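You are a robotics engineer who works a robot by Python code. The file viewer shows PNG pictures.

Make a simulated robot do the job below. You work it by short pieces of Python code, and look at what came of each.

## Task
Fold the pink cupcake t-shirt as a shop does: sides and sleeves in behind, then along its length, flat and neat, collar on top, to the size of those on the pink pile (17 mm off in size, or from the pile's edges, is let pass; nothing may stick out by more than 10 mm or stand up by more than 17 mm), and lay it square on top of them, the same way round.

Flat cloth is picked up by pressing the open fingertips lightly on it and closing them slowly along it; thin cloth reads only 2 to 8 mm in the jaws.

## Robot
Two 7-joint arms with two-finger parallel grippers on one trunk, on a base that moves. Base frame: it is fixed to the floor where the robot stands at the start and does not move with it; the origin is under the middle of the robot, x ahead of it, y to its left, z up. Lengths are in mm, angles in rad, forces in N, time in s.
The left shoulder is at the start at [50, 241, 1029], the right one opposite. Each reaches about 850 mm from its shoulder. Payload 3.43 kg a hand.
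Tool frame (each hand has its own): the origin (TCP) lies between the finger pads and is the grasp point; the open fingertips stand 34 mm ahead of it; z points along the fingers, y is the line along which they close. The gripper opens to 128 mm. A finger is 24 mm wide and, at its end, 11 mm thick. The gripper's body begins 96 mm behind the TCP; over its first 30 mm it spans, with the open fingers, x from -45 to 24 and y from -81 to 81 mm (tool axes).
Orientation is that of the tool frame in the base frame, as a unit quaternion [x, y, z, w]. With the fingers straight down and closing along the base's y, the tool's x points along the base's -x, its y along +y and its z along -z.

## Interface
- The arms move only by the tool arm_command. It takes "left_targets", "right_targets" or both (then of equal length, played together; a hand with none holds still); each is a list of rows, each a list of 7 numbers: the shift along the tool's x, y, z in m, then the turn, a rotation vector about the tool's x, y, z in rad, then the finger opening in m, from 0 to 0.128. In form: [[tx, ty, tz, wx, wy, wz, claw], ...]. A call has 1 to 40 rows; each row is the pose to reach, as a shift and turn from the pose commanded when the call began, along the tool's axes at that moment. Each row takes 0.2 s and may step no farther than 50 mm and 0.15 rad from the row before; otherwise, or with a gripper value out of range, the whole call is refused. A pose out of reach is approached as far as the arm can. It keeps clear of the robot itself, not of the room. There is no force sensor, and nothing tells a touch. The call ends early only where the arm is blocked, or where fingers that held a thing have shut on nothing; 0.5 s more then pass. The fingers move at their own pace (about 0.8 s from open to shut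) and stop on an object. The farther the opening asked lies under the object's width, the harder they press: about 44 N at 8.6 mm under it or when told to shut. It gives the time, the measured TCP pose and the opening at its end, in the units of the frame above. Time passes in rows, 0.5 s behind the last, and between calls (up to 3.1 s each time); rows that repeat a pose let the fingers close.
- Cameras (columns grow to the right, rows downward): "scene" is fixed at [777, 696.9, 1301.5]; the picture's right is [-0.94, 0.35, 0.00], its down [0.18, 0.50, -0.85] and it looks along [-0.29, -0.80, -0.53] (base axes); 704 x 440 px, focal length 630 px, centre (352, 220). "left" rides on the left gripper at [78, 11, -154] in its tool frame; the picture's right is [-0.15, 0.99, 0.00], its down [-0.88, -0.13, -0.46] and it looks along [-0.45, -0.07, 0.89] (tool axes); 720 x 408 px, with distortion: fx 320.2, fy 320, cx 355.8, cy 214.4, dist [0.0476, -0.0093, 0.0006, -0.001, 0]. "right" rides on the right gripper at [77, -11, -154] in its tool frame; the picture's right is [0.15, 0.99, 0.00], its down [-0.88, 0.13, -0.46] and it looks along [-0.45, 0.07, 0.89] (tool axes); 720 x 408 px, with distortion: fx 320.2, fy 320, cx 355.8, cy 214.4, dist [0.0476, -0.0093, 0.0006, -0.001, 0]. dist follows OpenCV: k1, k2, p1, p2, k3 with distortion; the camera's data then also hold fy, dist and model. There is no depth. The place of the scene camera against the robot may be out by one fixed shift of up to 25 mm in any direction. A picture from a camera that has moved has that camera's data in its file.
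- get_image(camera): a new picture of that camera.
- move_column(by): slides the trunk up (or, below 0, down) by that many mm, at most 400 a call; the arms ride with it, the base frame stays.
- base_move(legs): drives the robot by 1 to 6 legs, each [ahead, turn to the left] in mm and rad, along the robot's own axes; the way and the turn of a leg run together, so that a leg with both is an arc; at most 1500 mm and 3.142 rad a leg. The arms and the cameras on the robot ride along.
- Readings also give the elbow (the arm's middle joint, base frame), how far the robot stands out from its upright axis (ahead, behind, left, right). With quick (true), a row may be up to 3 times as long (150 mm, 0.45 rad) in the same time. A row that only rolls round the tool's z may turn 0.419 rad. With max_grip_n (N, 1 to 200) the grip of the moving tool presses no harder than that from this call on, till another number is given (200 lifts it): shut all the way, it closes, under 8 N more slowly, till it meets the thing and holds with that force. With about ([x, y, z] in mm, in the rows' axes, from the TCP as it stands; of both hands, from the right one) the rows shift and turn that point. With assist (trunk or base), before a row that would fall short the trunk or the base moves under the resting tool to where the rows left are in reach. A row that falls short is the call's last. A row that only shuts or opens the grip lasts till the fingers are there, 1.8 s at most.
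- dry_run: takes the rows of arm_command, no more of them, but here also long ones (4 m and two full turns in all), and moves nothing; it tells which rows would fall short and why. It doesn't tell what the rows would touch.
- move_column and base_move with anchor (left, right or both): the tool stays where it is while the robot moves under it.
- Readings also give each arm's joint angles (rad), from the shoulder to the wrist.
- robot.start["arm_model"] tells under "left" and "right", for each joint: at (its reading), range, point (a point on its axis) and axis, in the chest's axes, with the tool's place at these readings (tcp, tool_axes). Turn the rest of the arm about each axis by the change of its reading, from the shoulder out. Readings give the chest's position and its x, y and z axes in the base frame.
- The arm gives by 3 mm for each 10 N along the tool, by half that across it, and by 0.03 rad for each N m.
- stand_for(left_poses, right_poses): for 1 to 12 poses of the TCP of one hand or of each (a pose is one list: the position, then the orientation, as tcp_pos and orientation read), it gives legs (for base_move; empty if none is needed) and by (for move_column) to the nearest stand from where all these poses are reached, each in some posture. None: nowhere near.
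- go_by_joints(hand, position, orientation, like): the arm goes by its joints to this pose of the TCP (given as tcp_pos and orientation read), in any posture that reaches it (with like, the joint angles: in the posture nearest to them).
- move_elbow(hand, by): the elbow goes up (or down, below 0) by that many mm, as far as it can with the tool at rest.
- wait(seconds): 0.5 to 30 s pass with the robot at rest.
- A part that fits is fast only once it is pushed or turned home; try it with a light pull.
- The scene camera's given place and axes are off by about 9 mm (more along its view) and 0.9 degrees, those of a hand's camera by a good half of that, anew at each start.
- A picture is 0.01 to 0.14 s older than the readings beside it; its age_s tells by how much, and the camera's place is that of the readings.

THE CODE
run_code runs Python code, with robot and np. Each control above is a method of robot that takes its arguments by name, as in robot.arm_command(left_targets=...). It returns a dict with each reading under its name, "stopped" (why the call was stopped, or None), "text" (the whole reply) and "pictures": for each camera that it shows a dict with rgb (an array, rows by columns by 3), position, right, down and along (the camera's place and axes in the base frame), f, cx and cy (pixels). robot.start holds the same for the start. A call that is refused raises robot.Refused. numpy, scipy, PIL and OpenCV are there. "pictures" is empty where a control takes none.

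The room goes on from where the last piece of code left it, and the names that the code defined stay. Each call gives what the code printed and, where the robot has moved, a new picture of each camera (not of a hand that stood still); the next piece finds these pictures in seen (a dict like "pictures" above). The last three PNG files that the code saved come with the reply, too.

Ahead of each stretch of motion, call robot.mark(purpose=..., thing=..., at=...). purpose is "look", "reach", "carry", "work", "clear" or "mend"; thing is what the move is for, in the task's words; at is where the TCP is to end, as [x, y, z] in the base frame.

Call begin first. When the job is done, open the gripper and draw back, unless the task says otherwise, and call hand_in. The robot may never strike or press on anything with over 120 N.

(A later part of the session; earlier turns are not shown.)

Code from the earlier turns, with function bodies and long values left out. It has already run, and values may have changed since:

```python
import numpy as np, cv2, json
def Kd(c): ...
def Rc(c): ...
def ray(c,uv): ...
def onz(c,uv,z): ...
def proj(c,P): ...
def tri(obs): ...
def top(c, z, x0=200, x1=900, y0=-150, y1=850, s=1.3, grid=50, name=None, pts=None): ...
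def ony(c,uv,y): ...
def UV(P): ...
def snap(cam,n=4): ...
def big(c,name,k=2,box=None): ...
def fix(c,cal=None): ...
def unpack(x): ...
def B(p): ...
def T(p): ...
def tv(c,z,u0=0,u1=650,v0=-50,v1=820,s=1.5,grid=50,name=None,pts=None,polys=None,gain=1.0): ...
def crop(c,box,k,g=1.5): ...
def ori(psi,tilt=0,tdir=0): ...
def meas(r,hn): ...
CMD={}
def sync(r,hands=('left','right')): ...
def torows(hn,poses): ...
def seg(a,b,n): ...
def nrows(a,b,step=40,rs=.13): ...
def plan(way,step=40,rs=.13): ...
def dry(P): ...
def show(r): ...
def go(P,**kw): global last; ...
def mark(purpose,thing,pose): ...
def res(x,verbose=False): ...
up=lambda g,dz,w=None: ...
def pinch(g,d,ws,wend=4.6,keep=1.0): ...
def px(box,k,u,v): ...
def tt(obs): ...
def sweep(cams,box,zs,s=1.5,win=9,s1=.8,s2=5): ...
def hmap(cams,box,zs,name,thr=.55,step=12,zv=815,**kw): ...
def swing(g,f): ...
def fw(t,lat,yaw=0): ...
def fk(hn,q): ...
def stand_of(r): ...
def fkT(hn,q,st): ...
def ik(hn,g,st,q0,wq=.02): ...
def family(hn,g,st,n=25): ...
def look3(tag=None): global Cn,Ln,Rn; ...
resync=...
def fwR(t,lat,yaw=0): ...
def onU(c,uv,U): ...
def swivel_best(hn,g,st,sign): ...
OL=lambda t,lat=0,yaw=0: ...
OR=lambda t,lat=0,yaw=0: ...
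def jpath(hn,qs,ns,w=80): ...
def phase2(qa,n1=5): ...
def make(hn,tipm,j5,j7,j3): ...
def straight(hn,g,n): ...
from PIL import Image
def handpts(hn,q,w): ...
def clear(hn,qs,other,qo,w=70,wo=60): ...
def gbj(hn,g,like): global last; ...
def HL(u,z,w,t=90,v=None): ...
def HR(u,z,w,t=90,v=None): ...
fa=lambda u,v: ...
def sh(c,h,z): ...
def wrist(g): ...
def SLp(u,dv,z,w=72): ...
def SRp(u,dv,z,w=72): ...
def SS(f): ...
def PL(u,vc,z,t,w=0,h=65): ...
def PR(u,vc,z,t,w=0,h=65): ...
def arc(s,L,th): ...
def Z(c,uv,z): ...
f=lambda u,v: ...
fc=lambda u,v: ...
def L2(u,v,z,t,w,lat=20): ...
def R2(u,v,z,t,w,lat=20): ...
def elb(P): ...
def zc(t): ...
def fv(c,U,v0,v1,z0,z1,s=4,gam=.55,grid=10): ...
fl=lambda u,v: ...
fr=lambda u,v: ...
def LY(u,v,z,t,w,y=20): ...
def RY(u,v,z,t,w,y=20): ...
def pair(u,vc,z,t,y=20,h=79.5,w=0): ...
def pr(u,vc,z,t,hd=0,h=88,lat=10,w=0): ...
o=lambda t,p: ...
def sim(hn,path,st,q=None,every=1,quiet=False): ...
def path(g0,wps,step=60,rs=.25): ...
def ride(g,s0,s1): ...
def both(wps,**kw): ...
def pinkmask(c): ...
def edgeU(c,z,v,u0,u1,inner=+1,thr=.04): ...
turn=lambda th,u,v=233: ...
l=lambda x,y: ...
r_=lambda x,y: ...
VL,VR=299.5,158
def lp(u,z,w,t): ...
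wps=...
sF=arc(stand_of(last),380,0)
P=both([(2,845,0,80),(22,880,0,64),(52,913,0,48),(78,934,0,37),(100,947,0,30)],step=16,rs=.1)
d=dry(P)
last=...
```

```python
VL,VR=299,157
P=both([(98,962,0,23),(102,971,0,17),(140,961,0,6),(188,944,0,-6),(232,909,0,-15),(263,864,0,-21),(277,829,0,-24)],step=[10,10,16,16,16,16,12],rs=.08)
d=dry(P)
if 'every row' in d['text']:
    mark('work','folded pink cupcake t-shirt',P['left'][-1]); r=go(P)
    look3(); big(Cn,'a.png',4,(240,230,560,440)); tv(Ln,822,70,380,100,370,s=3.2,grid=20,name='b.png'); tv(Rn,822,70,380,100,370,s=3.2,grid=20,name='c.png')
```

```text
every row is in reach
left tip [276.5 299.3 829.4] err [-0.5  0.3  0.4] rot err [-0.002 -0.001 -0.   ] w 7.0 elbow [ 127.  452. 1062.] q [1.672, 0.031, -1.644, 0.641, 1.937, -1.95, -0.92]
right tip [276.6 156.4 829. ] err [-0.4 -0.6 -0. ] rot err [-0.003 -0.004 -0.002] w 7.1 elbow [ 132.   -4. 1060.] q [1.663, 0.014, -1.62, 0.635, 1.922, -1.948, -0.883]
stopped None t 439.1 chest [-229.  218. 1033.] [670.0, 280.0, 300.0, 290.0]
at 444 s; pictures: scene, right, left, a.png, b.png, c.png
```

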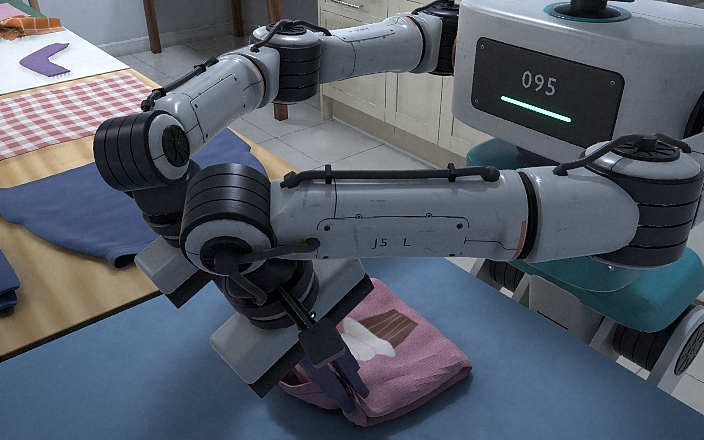

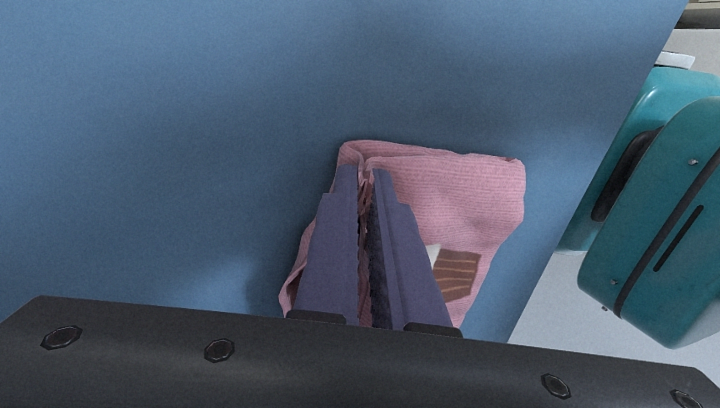

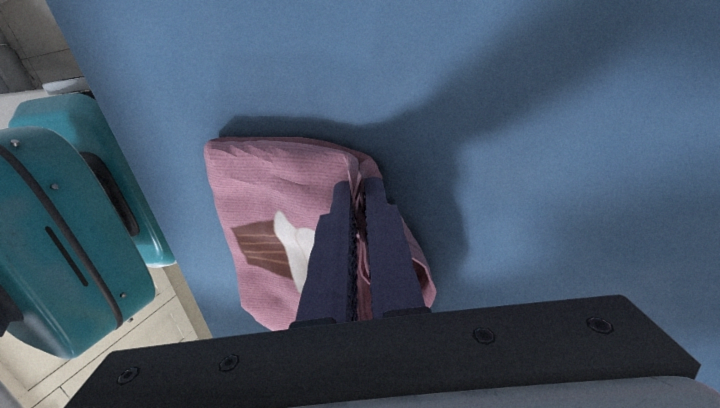

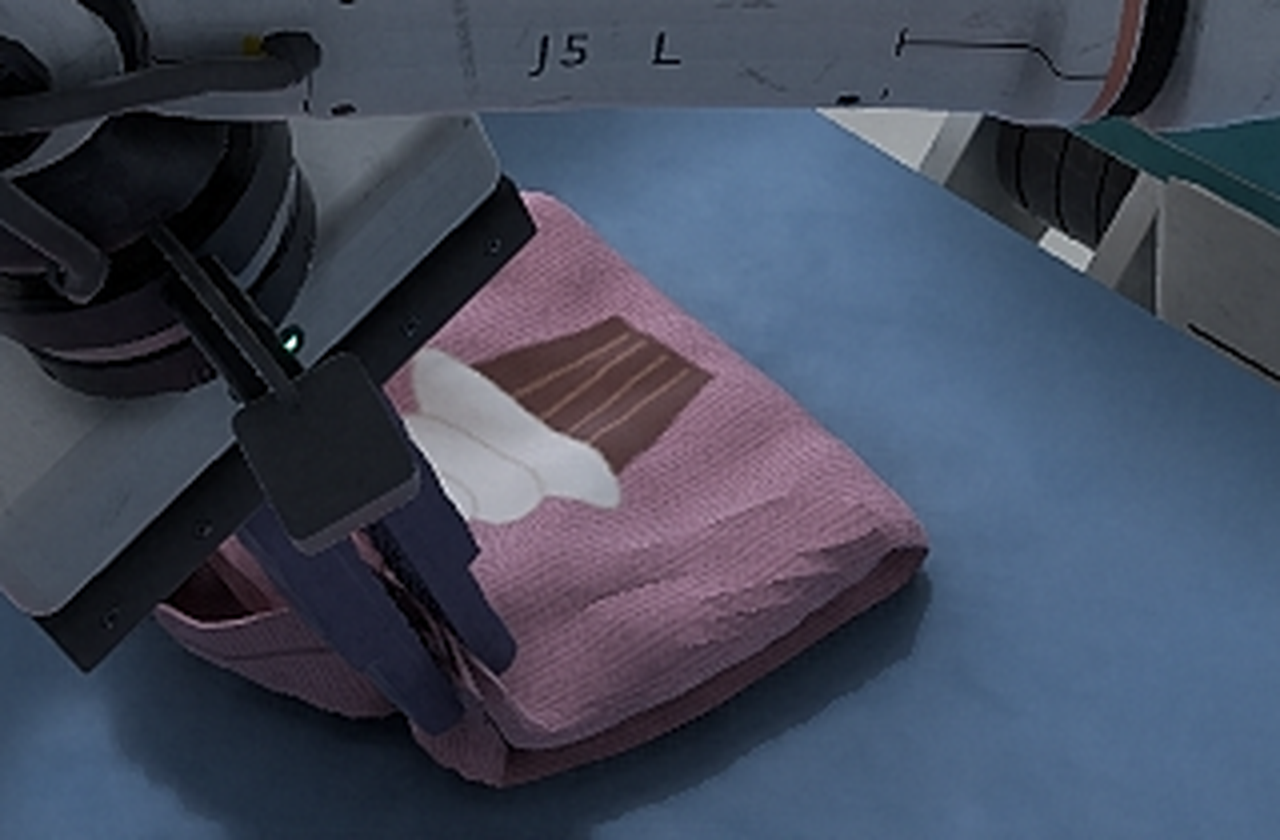

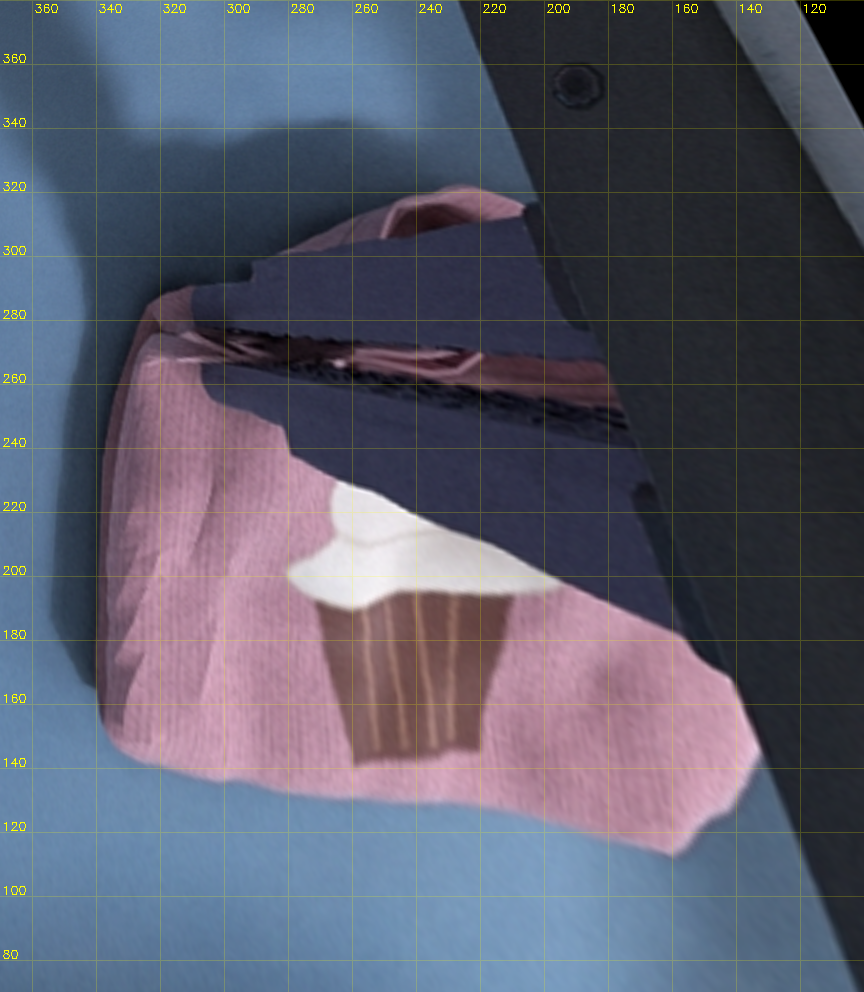

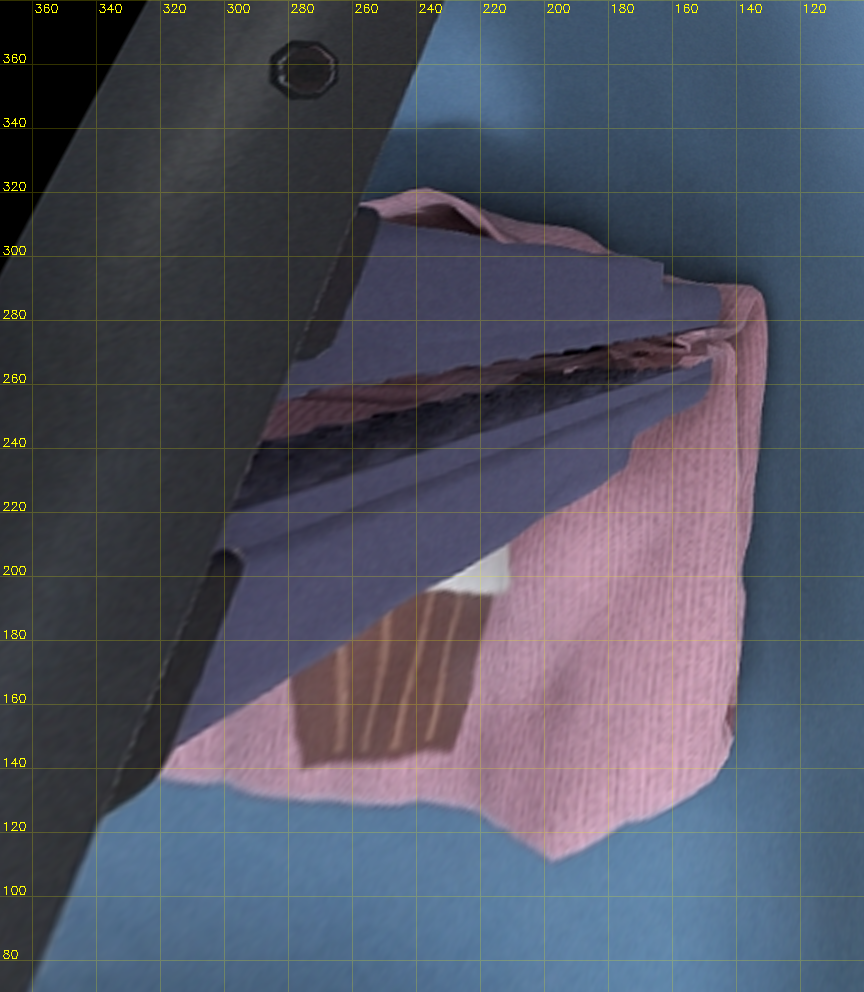

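```python
P=both([(279,828,14,-23),(285,828,26,-21),(292,829,38,-18),(299,830,50,-15),(306,831,60,-12),(312,836,64,-9),(312,858,64,-5),(285,900,66,3),(262,915,68,6)],step=[10,10,10,10,10,10,22,35,35],rs=.1)
d=dry(P)
if 'every row' in d['text']:
    mark('clear','folded pink cupcake t-shirt',P['left'][-1]); r=go(P)
    look3(); hmap([Ln,Rn],(100,370,110,360),np.arange(798,860,.5),'a.png',zv=820,step=12); tv(Ln,815,90,380,100,370,s=3.2,grid=20,name='b.png'); tv(Rn,815,90,380,100,370,s=3.2,grid=20,name='c.png')
```

```text
every row is in reach
left tip [261.5 299.2 915.4] err [-0.5  0.2  0.4] rot err [ 0.001 -0.     0.001] w 68.3 elbow [  90.  560. 1143.] q [1.958, 0.384, -1.621, 1.517, 1.829, -1.641, -0.445]
right tip [261.7 156.9 915.4] err [-0.3 -0.1  0.4] rot err [ 0.001 -0.005  0.   ] w 68.0 elbow [ 101. -111. 1141.] q [1.948, 0.36, -1.604, 1.51, 1.817, -1.646, -0.407]
stopped None t 451.0 chest [-230.  218. 1032.] [540.0, 280.0, 400.0, 390.0]
at 451 s; pictures: scene, right, left, a.png, b.png, c.png
```

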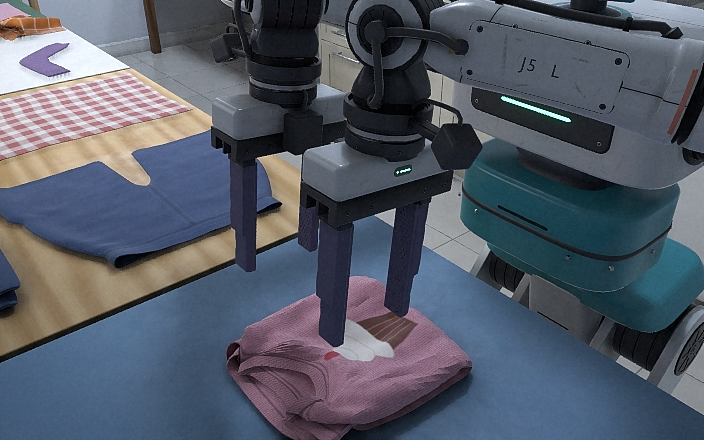

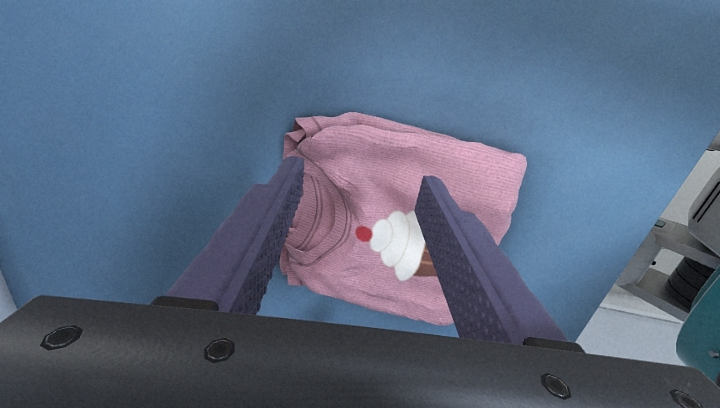

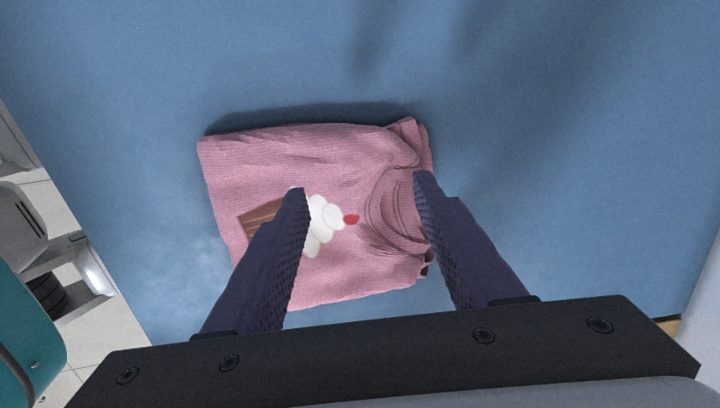

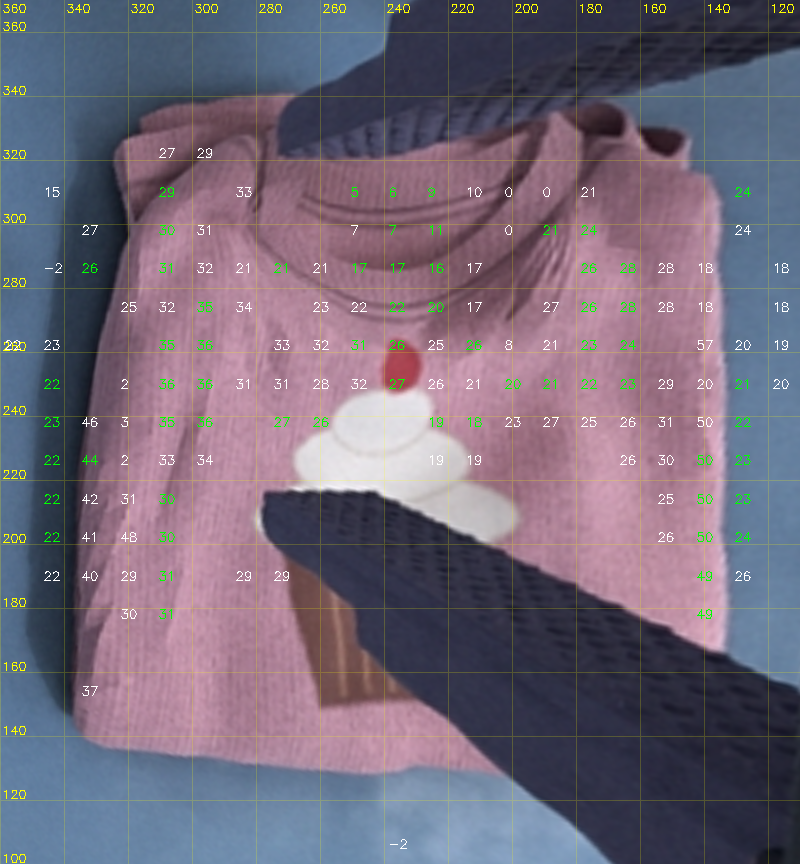

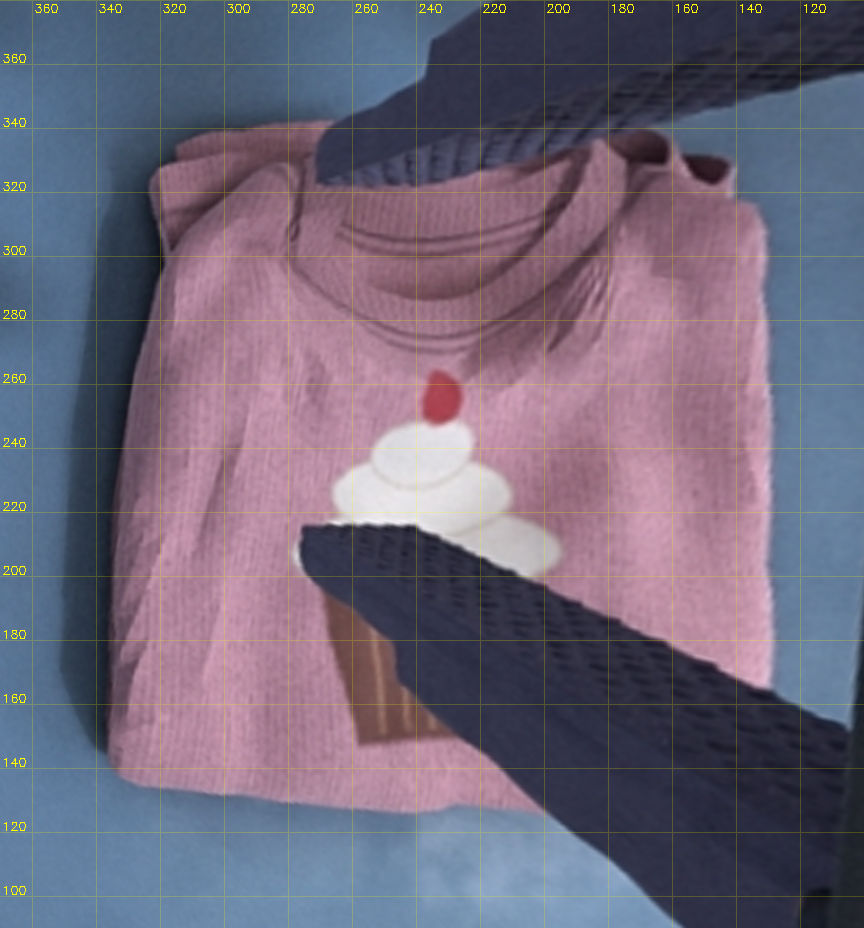

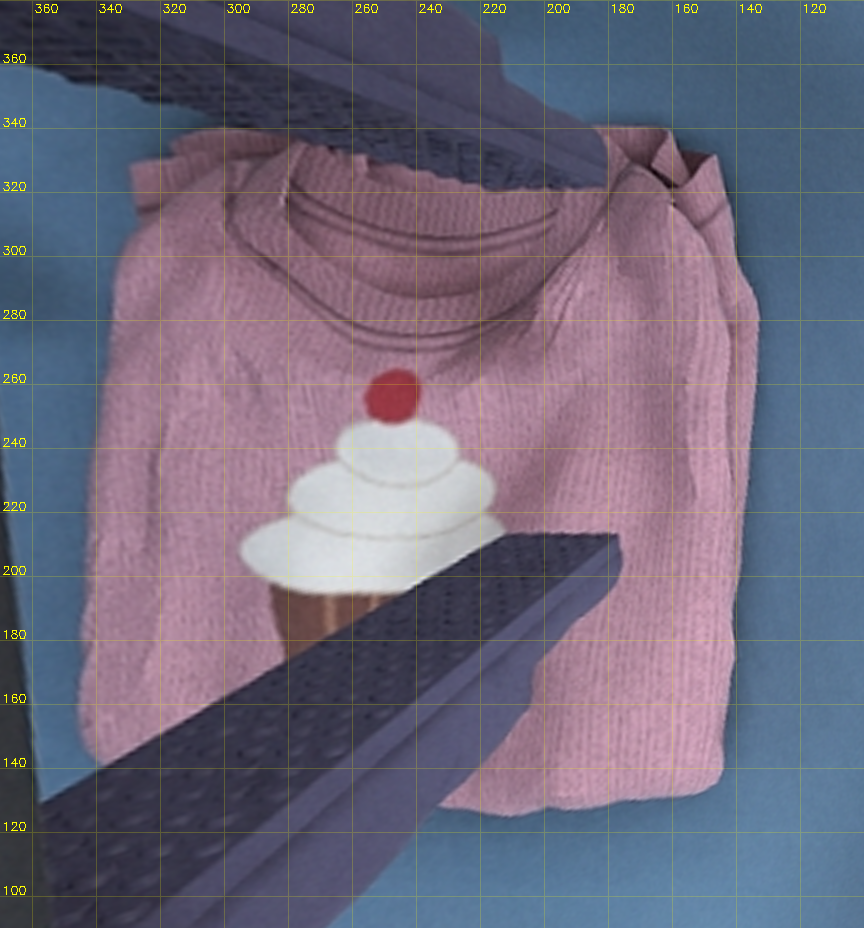

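```python
Lw=[((245,275,905),ori(55),90),((230,240,868),ori(6),118),((228,236,845),ori(-2),121),((228,236,818),ori(-2),121),((228,236,809.6),ori(-2),121)]
Rw=[((240,80,915),OR(13,0),66),((210,35,915),OR(19,0),66),((205,30,915),OR(20,0),66),((205,30,915),OR(20,0),66),((205,30,915),OR(20,0),66)]
P=plan({'left':Lw,'right':Rw},step=[30,30,18,10,4],rs=.14)
turn=lambda th,u,v:((u,v,809.6),ori(-2+th),121)
ths=np.r_[3,8,np.linspace(14,183,25)]; us=np.interp(ths,[0,50,90,160,183],[228,200,175,128,112]); vs=np.interp(ths,[0,183],[236,230])
ex=[turn(t,u,v) for t,u,v in zip(ths,us,vs)]
ex+=[turn(183,u,230) for u in np.linspace(112,55,8)[1:]]+[turn(183,55,230)]
ex+=[((55,230,817),ori(181),121),((57,231,838),ori(181),121),((68,238,868),ori(175),112),((84,248,895),ori(168),100)]
P['left']+=ex[:14]; P['right']+=[Rw[-1]]*14
print(len(P['left']))
d=dry(P)
if 'every row' in d['text']:
    mark('mend','folded pink cupcake t-shirt',turn(183,55,230)); r=go(P)
    if not r['stopped']:
        P={'left':ex[14:]}; d=dry(P)
        if 'every row' in d['text']: r=go(P)
    look3(); big(Cn,'a.png',4,(300,190,630,410)); tv(Ln,815,-100,200,90,380,s=3.3,grid=20,name='b.png')
```

```text
34
every row is in reach
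left tip [174.2 233.2 810.7] err [0.2 0.2 1.1] rot err [-0.001 -0.006  0.003] w 120.7 elbow [ 114.  528. 1097.] q [1.791, 0.276, -1.665, 1.742, 1.772, -1.501, -0.14]
right tip [204.7  30.  915.3] err [-0.3 -0.   0.3] rot err [ 0.001 -0.     0.   ] w 68.0 elbow [  13. -251. 1123.] q [2.025, 0.897, -1.585, 2.154, 1.662, -1.593, -0.302]
stopped None t 458.2 chest [-230.  218. 1032.] [480.0, 280.0, 360.0, 530.0]
every row is in reach
left tip [ 83.3 248.  895.5] err [-0.7  0.   0.5] rot err [-0.001 -0.002 -0.001] w 99.6 elbow [  85.  549. 1164.] q [2.028, 0.347, -1.559, 1.997, 2.03, -1.546, 1.426]
right tip [204.7  30.  915.2] err [-0.3 -0.   0.2] rot err [ 0.001 -0.     0.   ] w 68.0 elbow [  13. -251. 1123.] q [2.025, 0.897, -1.585, 2.154, 1.662, -1.593, -0.302]
stopped None t 464.4 chest [-230.  218. 1032.] [480.0, 280.0, 380.0, 530.0]
at 465 s; pictures: scene, right, left, a.png, b.png
```

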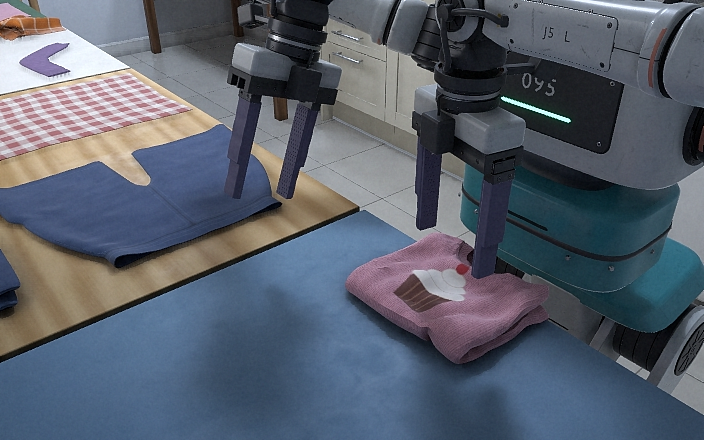

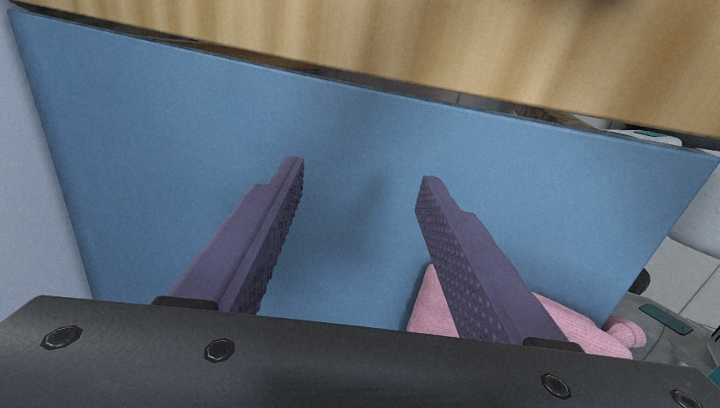

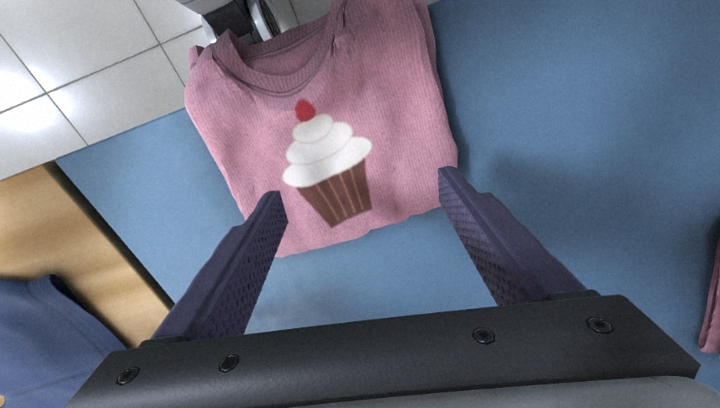

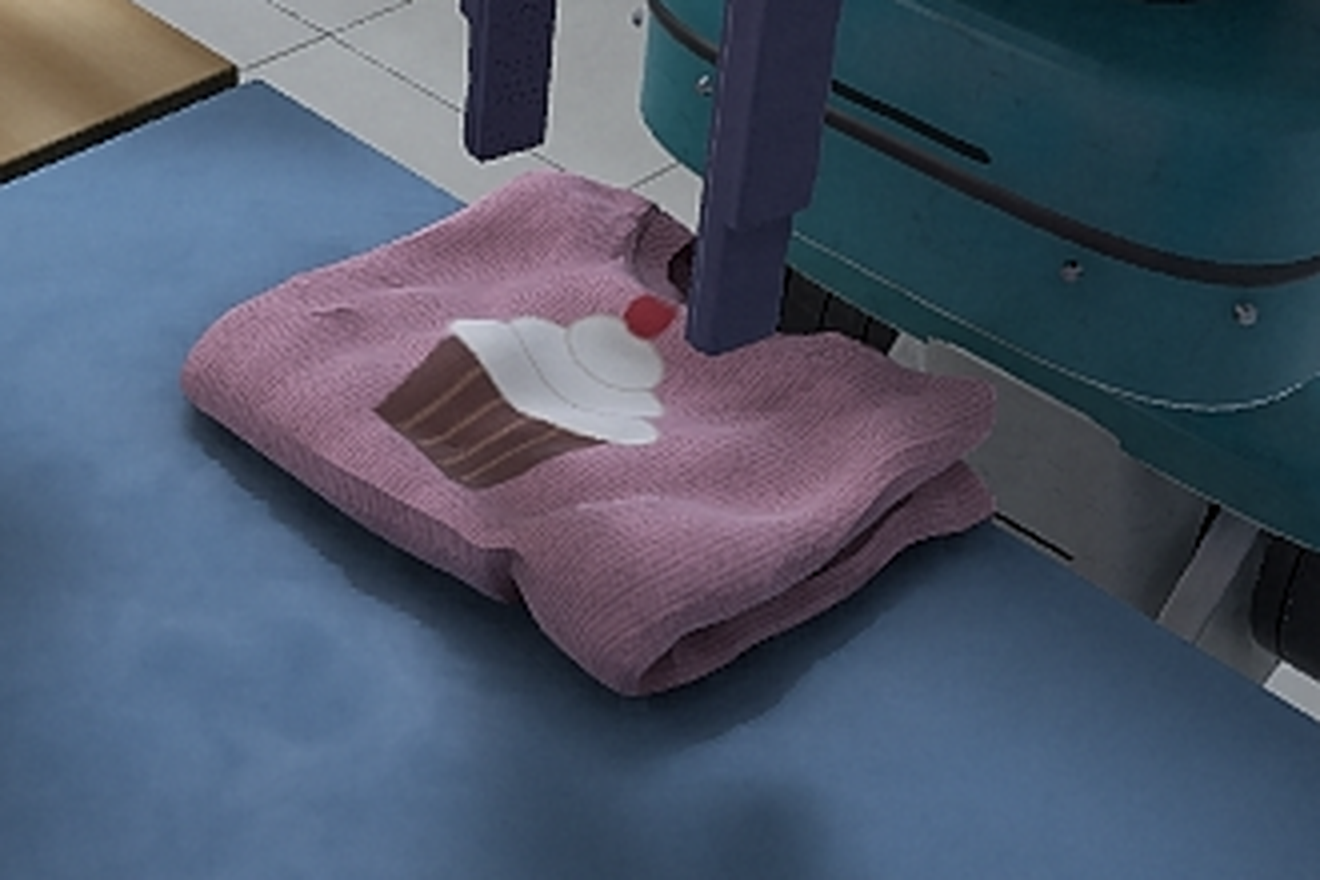

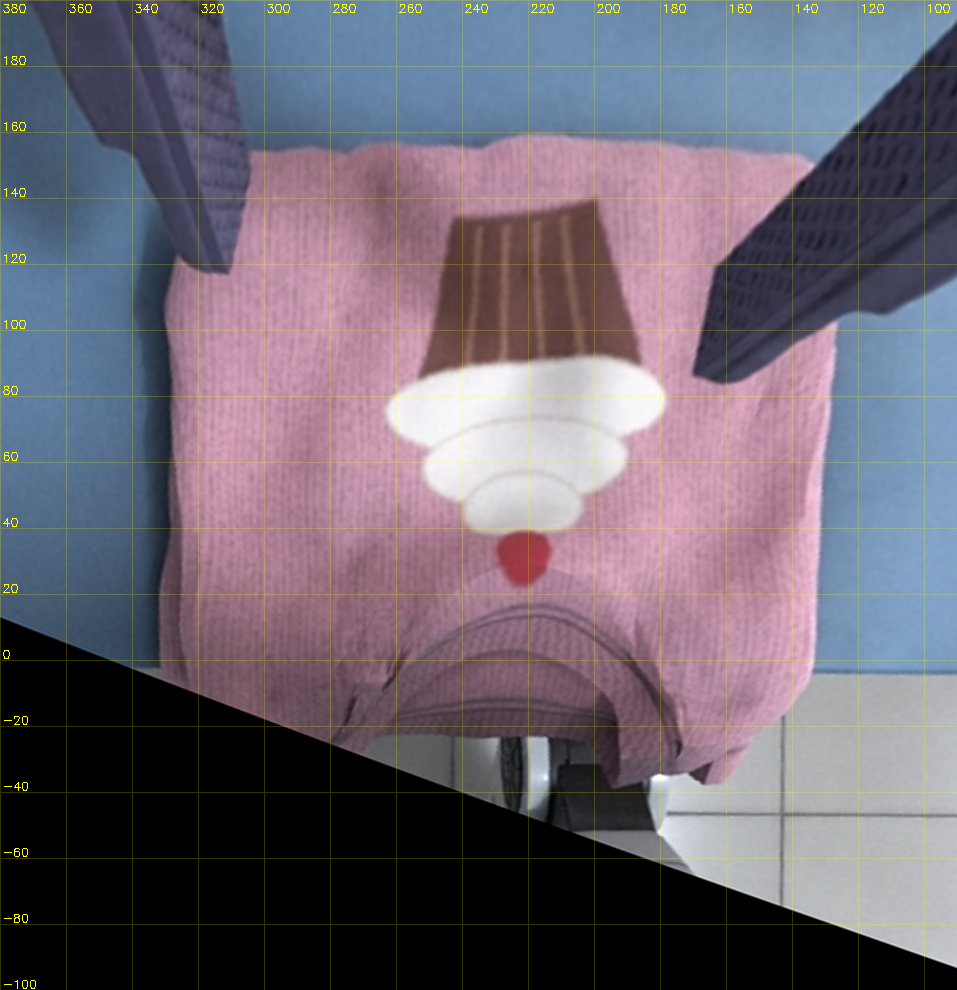

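```python
VL,VR=303,157
P=plan({'left':[((140,292,915),ori(128,15,0),85),HL(215,918,70,35,VL+4)],'right':[HR(210,916,68,26,70),HR(215,918,70,35,VR+4)]},step=35,rs=.14)
d=dry(P)
if 'every row' in d['text']:
    mark('mend','collar end of the folded pink cupcake t-shirt',HL(-7,790,70,90,VL)); go(P)
    r=robot.base_move(legs=[[-380,0]]); last=r; resync(); show(r); print(stand_of(last))
    P=both([(-112,835,76,68),(-78,792,84,90)],step=30,rs=.13)
    d=dry(P)
    if 'every row' in d['text']: go(P)
    look3(); Image.fromarray(np.vstack([fv(Ln,-30,110,360,730,850),fv(Rn,-30,110,360,730,850)])).save('a.png')
    big(Ln,'b.png',4,(260,60,540,310)); big(Rn,'c.png',4,(200,60,480,310))
```

```text
every row is in reach
left tip [214.9 306.7 917.9] err [-0.1 -0.3 -0.1] rot err [ 0.004 -0.003 -0.001] w 69.4 elbow [  63.  606. 1154.] q [2.032, 0.546, -1.614, 2.227, 1.393, -1.55, 0.103]
right tip [215.1 161.1 918.2] err [0.1 0.1 0.2] rot err [ 0.001  0.001 -0.002] w 71.1 elbow [  79. -138. 1164.] q [2.051, 0.454, -1.627, 2.175, 1.412, -1.55, 0.166]
stopped None t 467.7 chest [-230.  218. 1032.] [480.0, 280.0, 440.0, 420.0]
left tip [-162.2  301.9  918. ] err [0. 0. 0.] rot err [0. 0. 0.] w 69.4 elbow [-313.  602. 1154.] q [2.032, 0.546, -1.614, 2.227, 1.393, -1.55, 0.105]
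right tip [-162.6  156.5  918.2] err [0. 0. 0.] rot err [0. 0. 0.] w 71.1 elbow [-299. -142. 1164.] q [2.051, 0.454, -1.627, 2.178, 1.41, -1.55, 0.168]
stopped None t 470.4 chest [-607.  215. 1032.] [480.0, 280.0, 440.0, 410.0]
(array([-606.87846987,  214.58868284, 1032.4       ]), np.float64(0.4189822674582222))
every row is in reach
left tip [-77.8 302.8 792.3] err [ 0.2 -0.2  0.3] rot err [-0.001 -0.001 -0.002] w 84.3 elbow [-257.  513.  987.] q [1.471, 0.222, -2.396, 2.035, -0.255, -1.941, 0.733]
right tip [-78.3 156.3 792.2] err [-0.3 -0.7  0.2] rot err [-0.004  0.004 -0.002] w 84.0 elbow [-246.  -25. 1009.] q [1.545, 0.045, -2.456, 1.99, -0.047, -1.984, 0.864]
stopped None t 472.7 chest [-607.  215. 1032.] [530.0, 280.0, 360.0, 310.0]
at 473 s; pictures: scene, right, left, a.png, b.png, c.png
```

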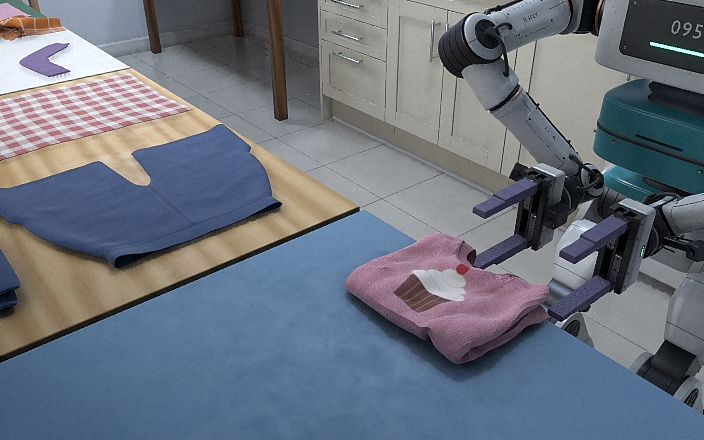

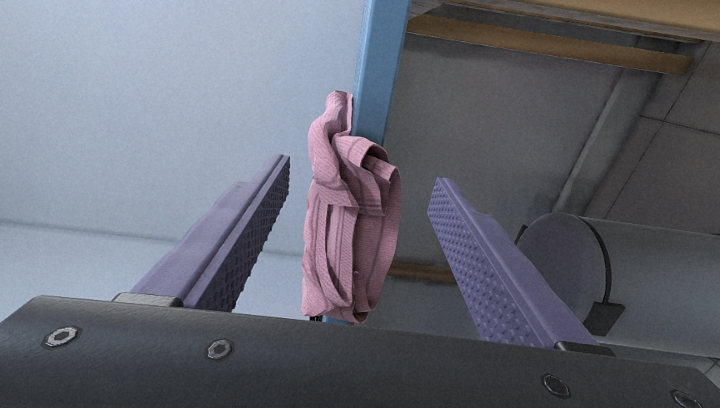

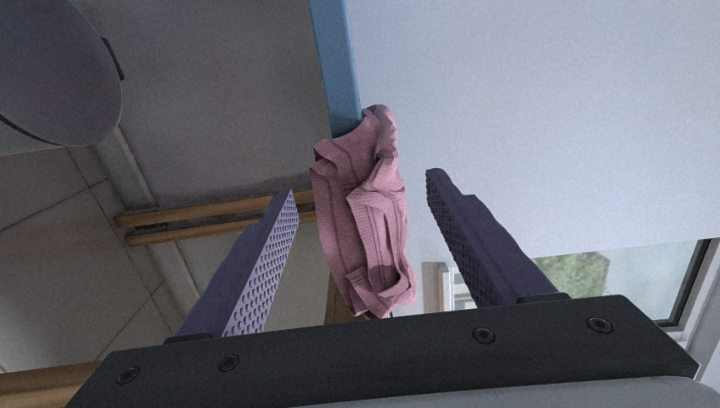

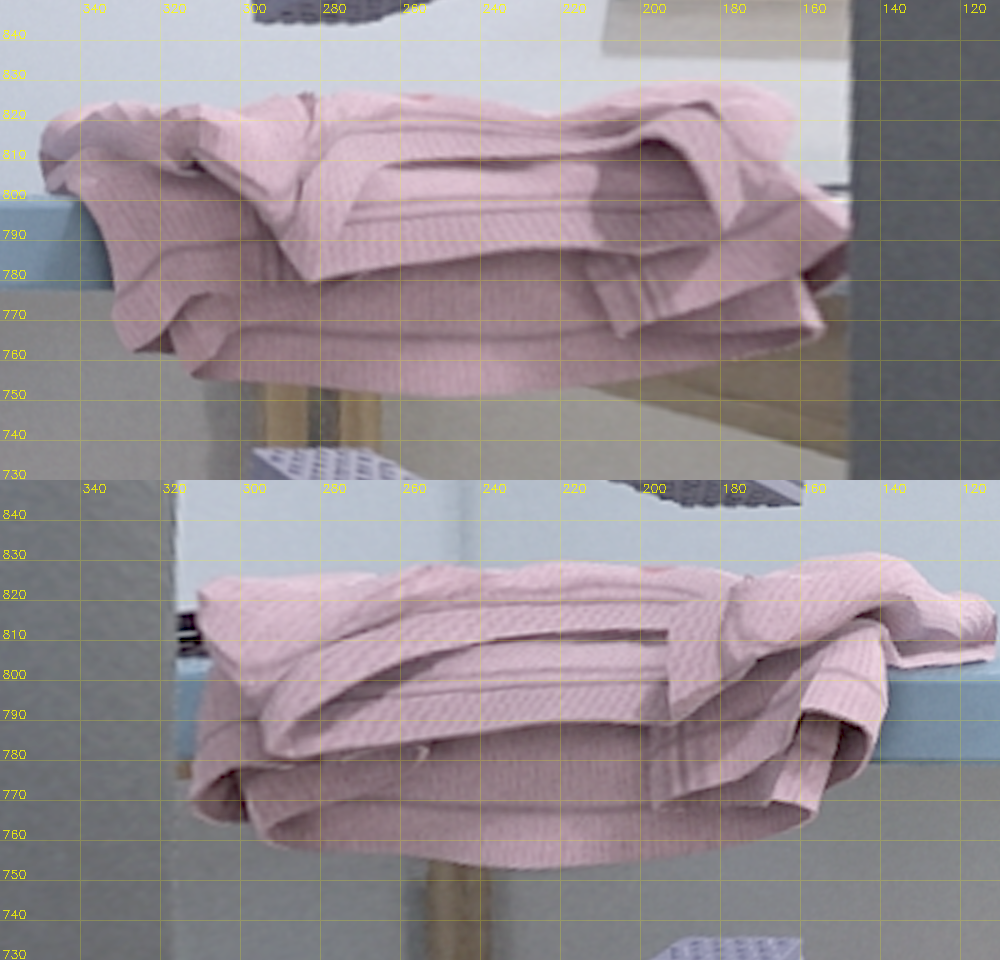

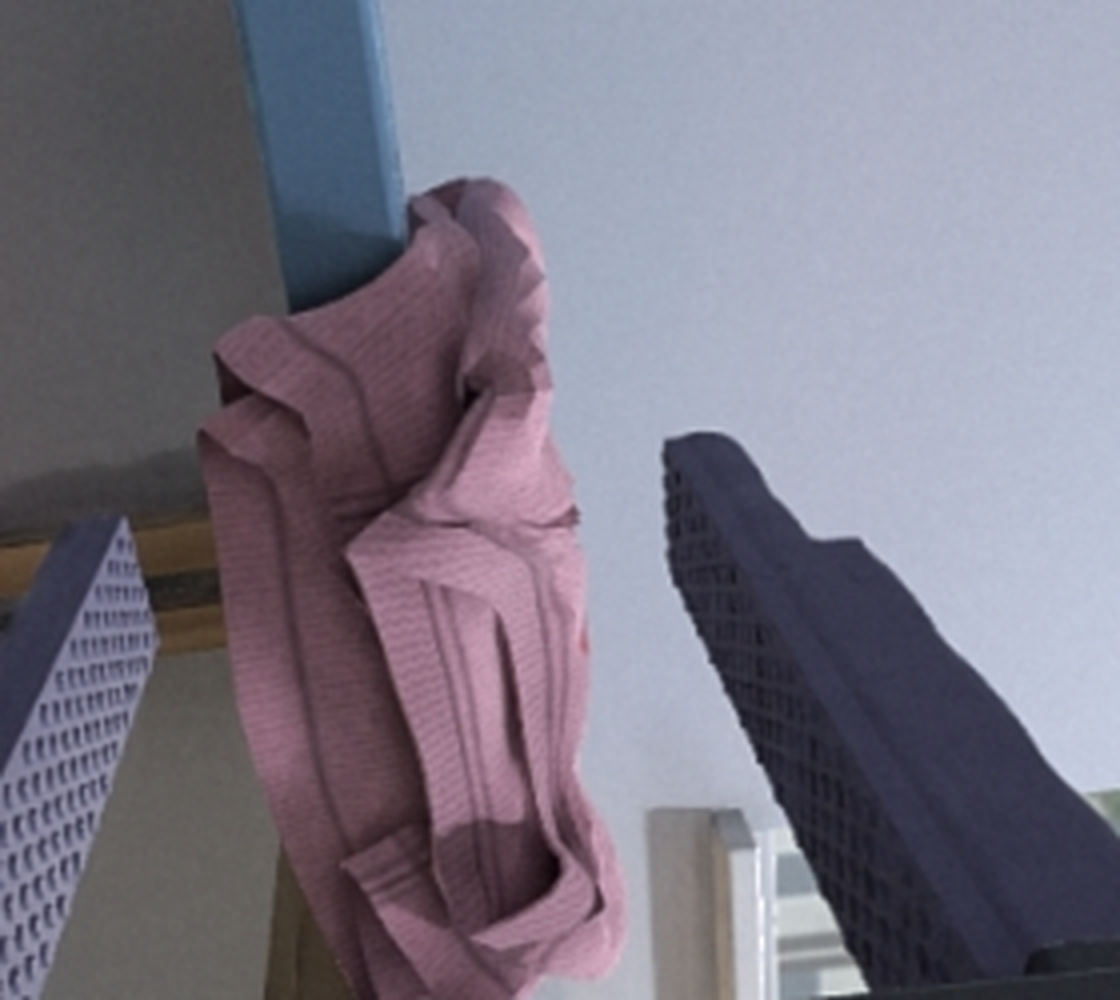

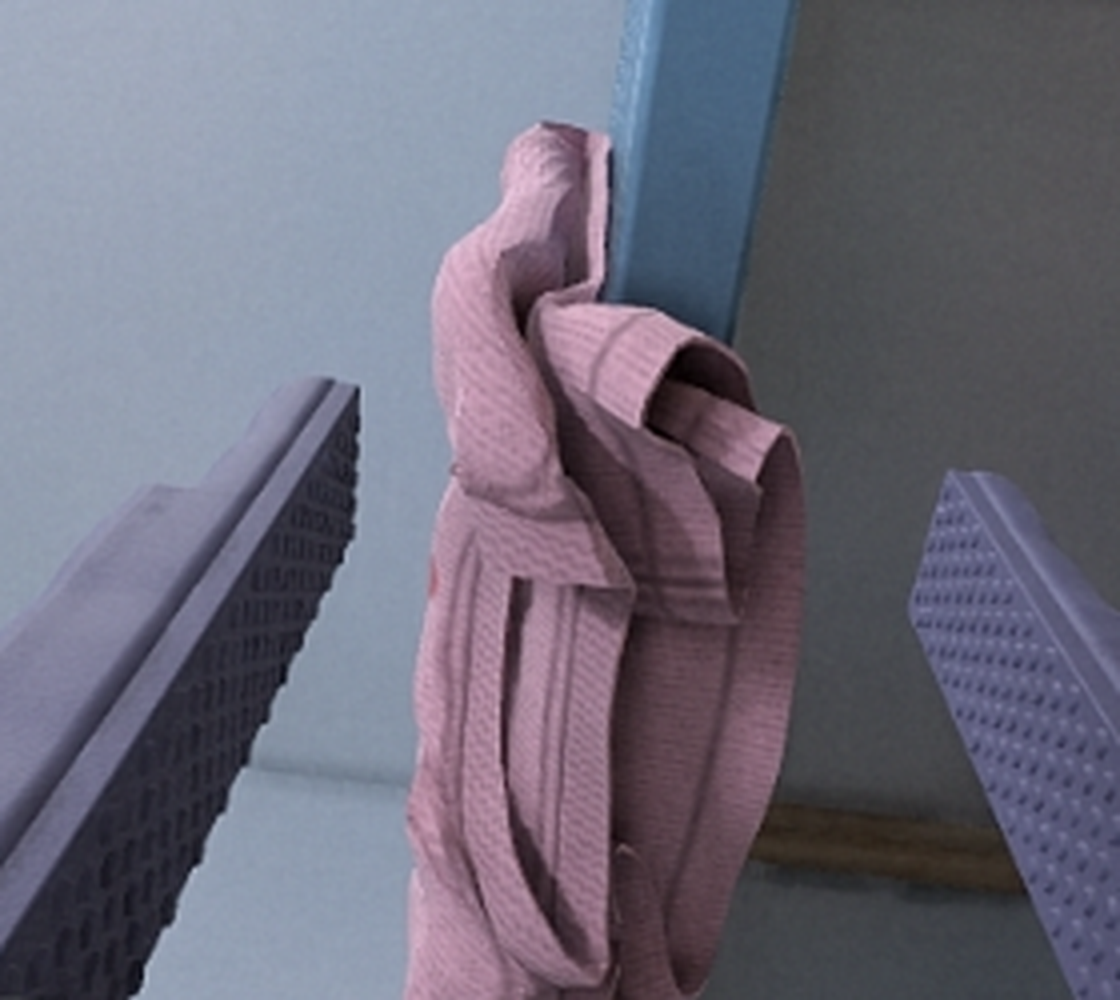

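```python
for nm,a,b in [('R flap end',(345,862),(735,622)),('L collar tip',(348,552),(603,985)),('R collar tip',(478,940),(603,588)),('L back hem corner',(200,432),(697,990))]:
    print(nm,tt([(Ln,l(*a)),(Rn,r_(*b))]))
for nm,c,uv in [('L hem corner',Ln,l(215,355)),('L back corner',Ln,l(200,432)),('L shoulder',Ln,l(500,385)),('R back corner',Rn,r_(790,428)),('R front corner',Rn,r_(690,335)),('R shoulder',Rn,r_(505,255)),('R neck',Rn,r_(555,480))]:
    print(nm,[np.round(onU(c,uv,u),0).tolist() for u in (-15,-30,-45)])
```

```text
R flap end (array([-23.6, 200.1, 766.6]), [[0.3, -0.1], [0.4, 0.1]])
L collar tip (array([-38.3, 285.8, 781.5]), [[0.2, -0.0], [0.2, 0.0]])
R collar tip (array([-41.7, 187.7, 795.2]), [[0.1, -0.0], [0.2, 0.0]])
L back hem corner (array([-14.4, 306.5, 754.6]), [[1.4, -0.3], [1.2, 0.3]])
L hem corner [[[-15.0, 322.0, 760.0]], [[-30.0, 326.0, 763.0]], [[-45.0, 330.0, 765.0]]]
L back corner [[[-15.0, 307.0, 754.0]], [[-30.0, 311.0, 756.0]], [[-45.0, 316.0, 759.0]]]
L shoulder [[[-15.0, 307.0, 815.0]], [[-30.0, 312.0, 815.0]], [[-45.0, 317.0, 814.0]]]
R back corner [[[-15.0, 161.0, 763.0]], [[-30.0, 156.0, 766.0]], [[-45.0, 152.0, 768.0]]]
R front corner [[[-15.0, 146.0, 785.0]], [[-30.0, 142.0, 786.0]], [[-45.0, 138.0, 788.0]]]
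R shoulder [[[-15.0, 136.0, 821.0]], [[-30.0, 133.0, 820.0]], [[-45.0, 130.0, 819.0]]]
R neck [[[-15.0, 178.0, 807.0]], [[-30.0, 173.0, 807.0]], [[-45.0, 167.0, 807.0]]]
at 473 s; pictures: none, as the robot has not moved
```

```python
VL,VR=302,157
wps=[lp(-52,739,104,95),lp(-18,744,104,102),lp(6,753,104,105),lp(4,759,102,105),lp(-2.5,763.5,98,105),lp(-9.5,768,94,105),lp(-12,775,86,105),lp(-13,782,78,103),lp(-10,791,68,98),lp(-7.5,797,60,93),lp(-6.5,800.5,54,90)]
P=both(wps,step=[20,16,12,7,7,7,7,7,7,7,7],rs=.09)
d=dry(P)
if 'every row' in d['text']:
    mark('mend','collar end of the folded pink cupcake t-shirt',P['left'][-1]); go(P)
    look3(); Image.fromarray(np.vstack([fv(Ln,-35,110,360,750,860),fv(Rn,-35,110,360,750,860)])).save('a.png')
    big(Ln,'b.png',4,(240,60,520,340)); big(Rn,'c.png',4,(220,60,500,340))
```

```text
every row is in reach
left tip [ -7.4 301.8 826.9] err [-0.9 -0.2 -0.6] rot err [ 0.006 -0.001 -0.001] w 54.6 elbow [-284.  576.  951.] q [1.314, 0.447, -1.995, 1.929, -0.417, -1.611, 0.393]
right tip [ -7.1 157.  827.7] err [-0.6  0.   0.2] rot err [-0.001 -0.003 -0.006] w 53.7 elbow [-264. -109.  965.] q [1.375, 0.333, -2.059, 1.883, -0.325, -1.682, 0.45]
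stopped None t 476.3 chest [-607.  215. 1032.] [600.0, 280.0, 420.0, 390.0]
at 477 s; pictures: scene, right, left, a.png, b.png, c.png
```

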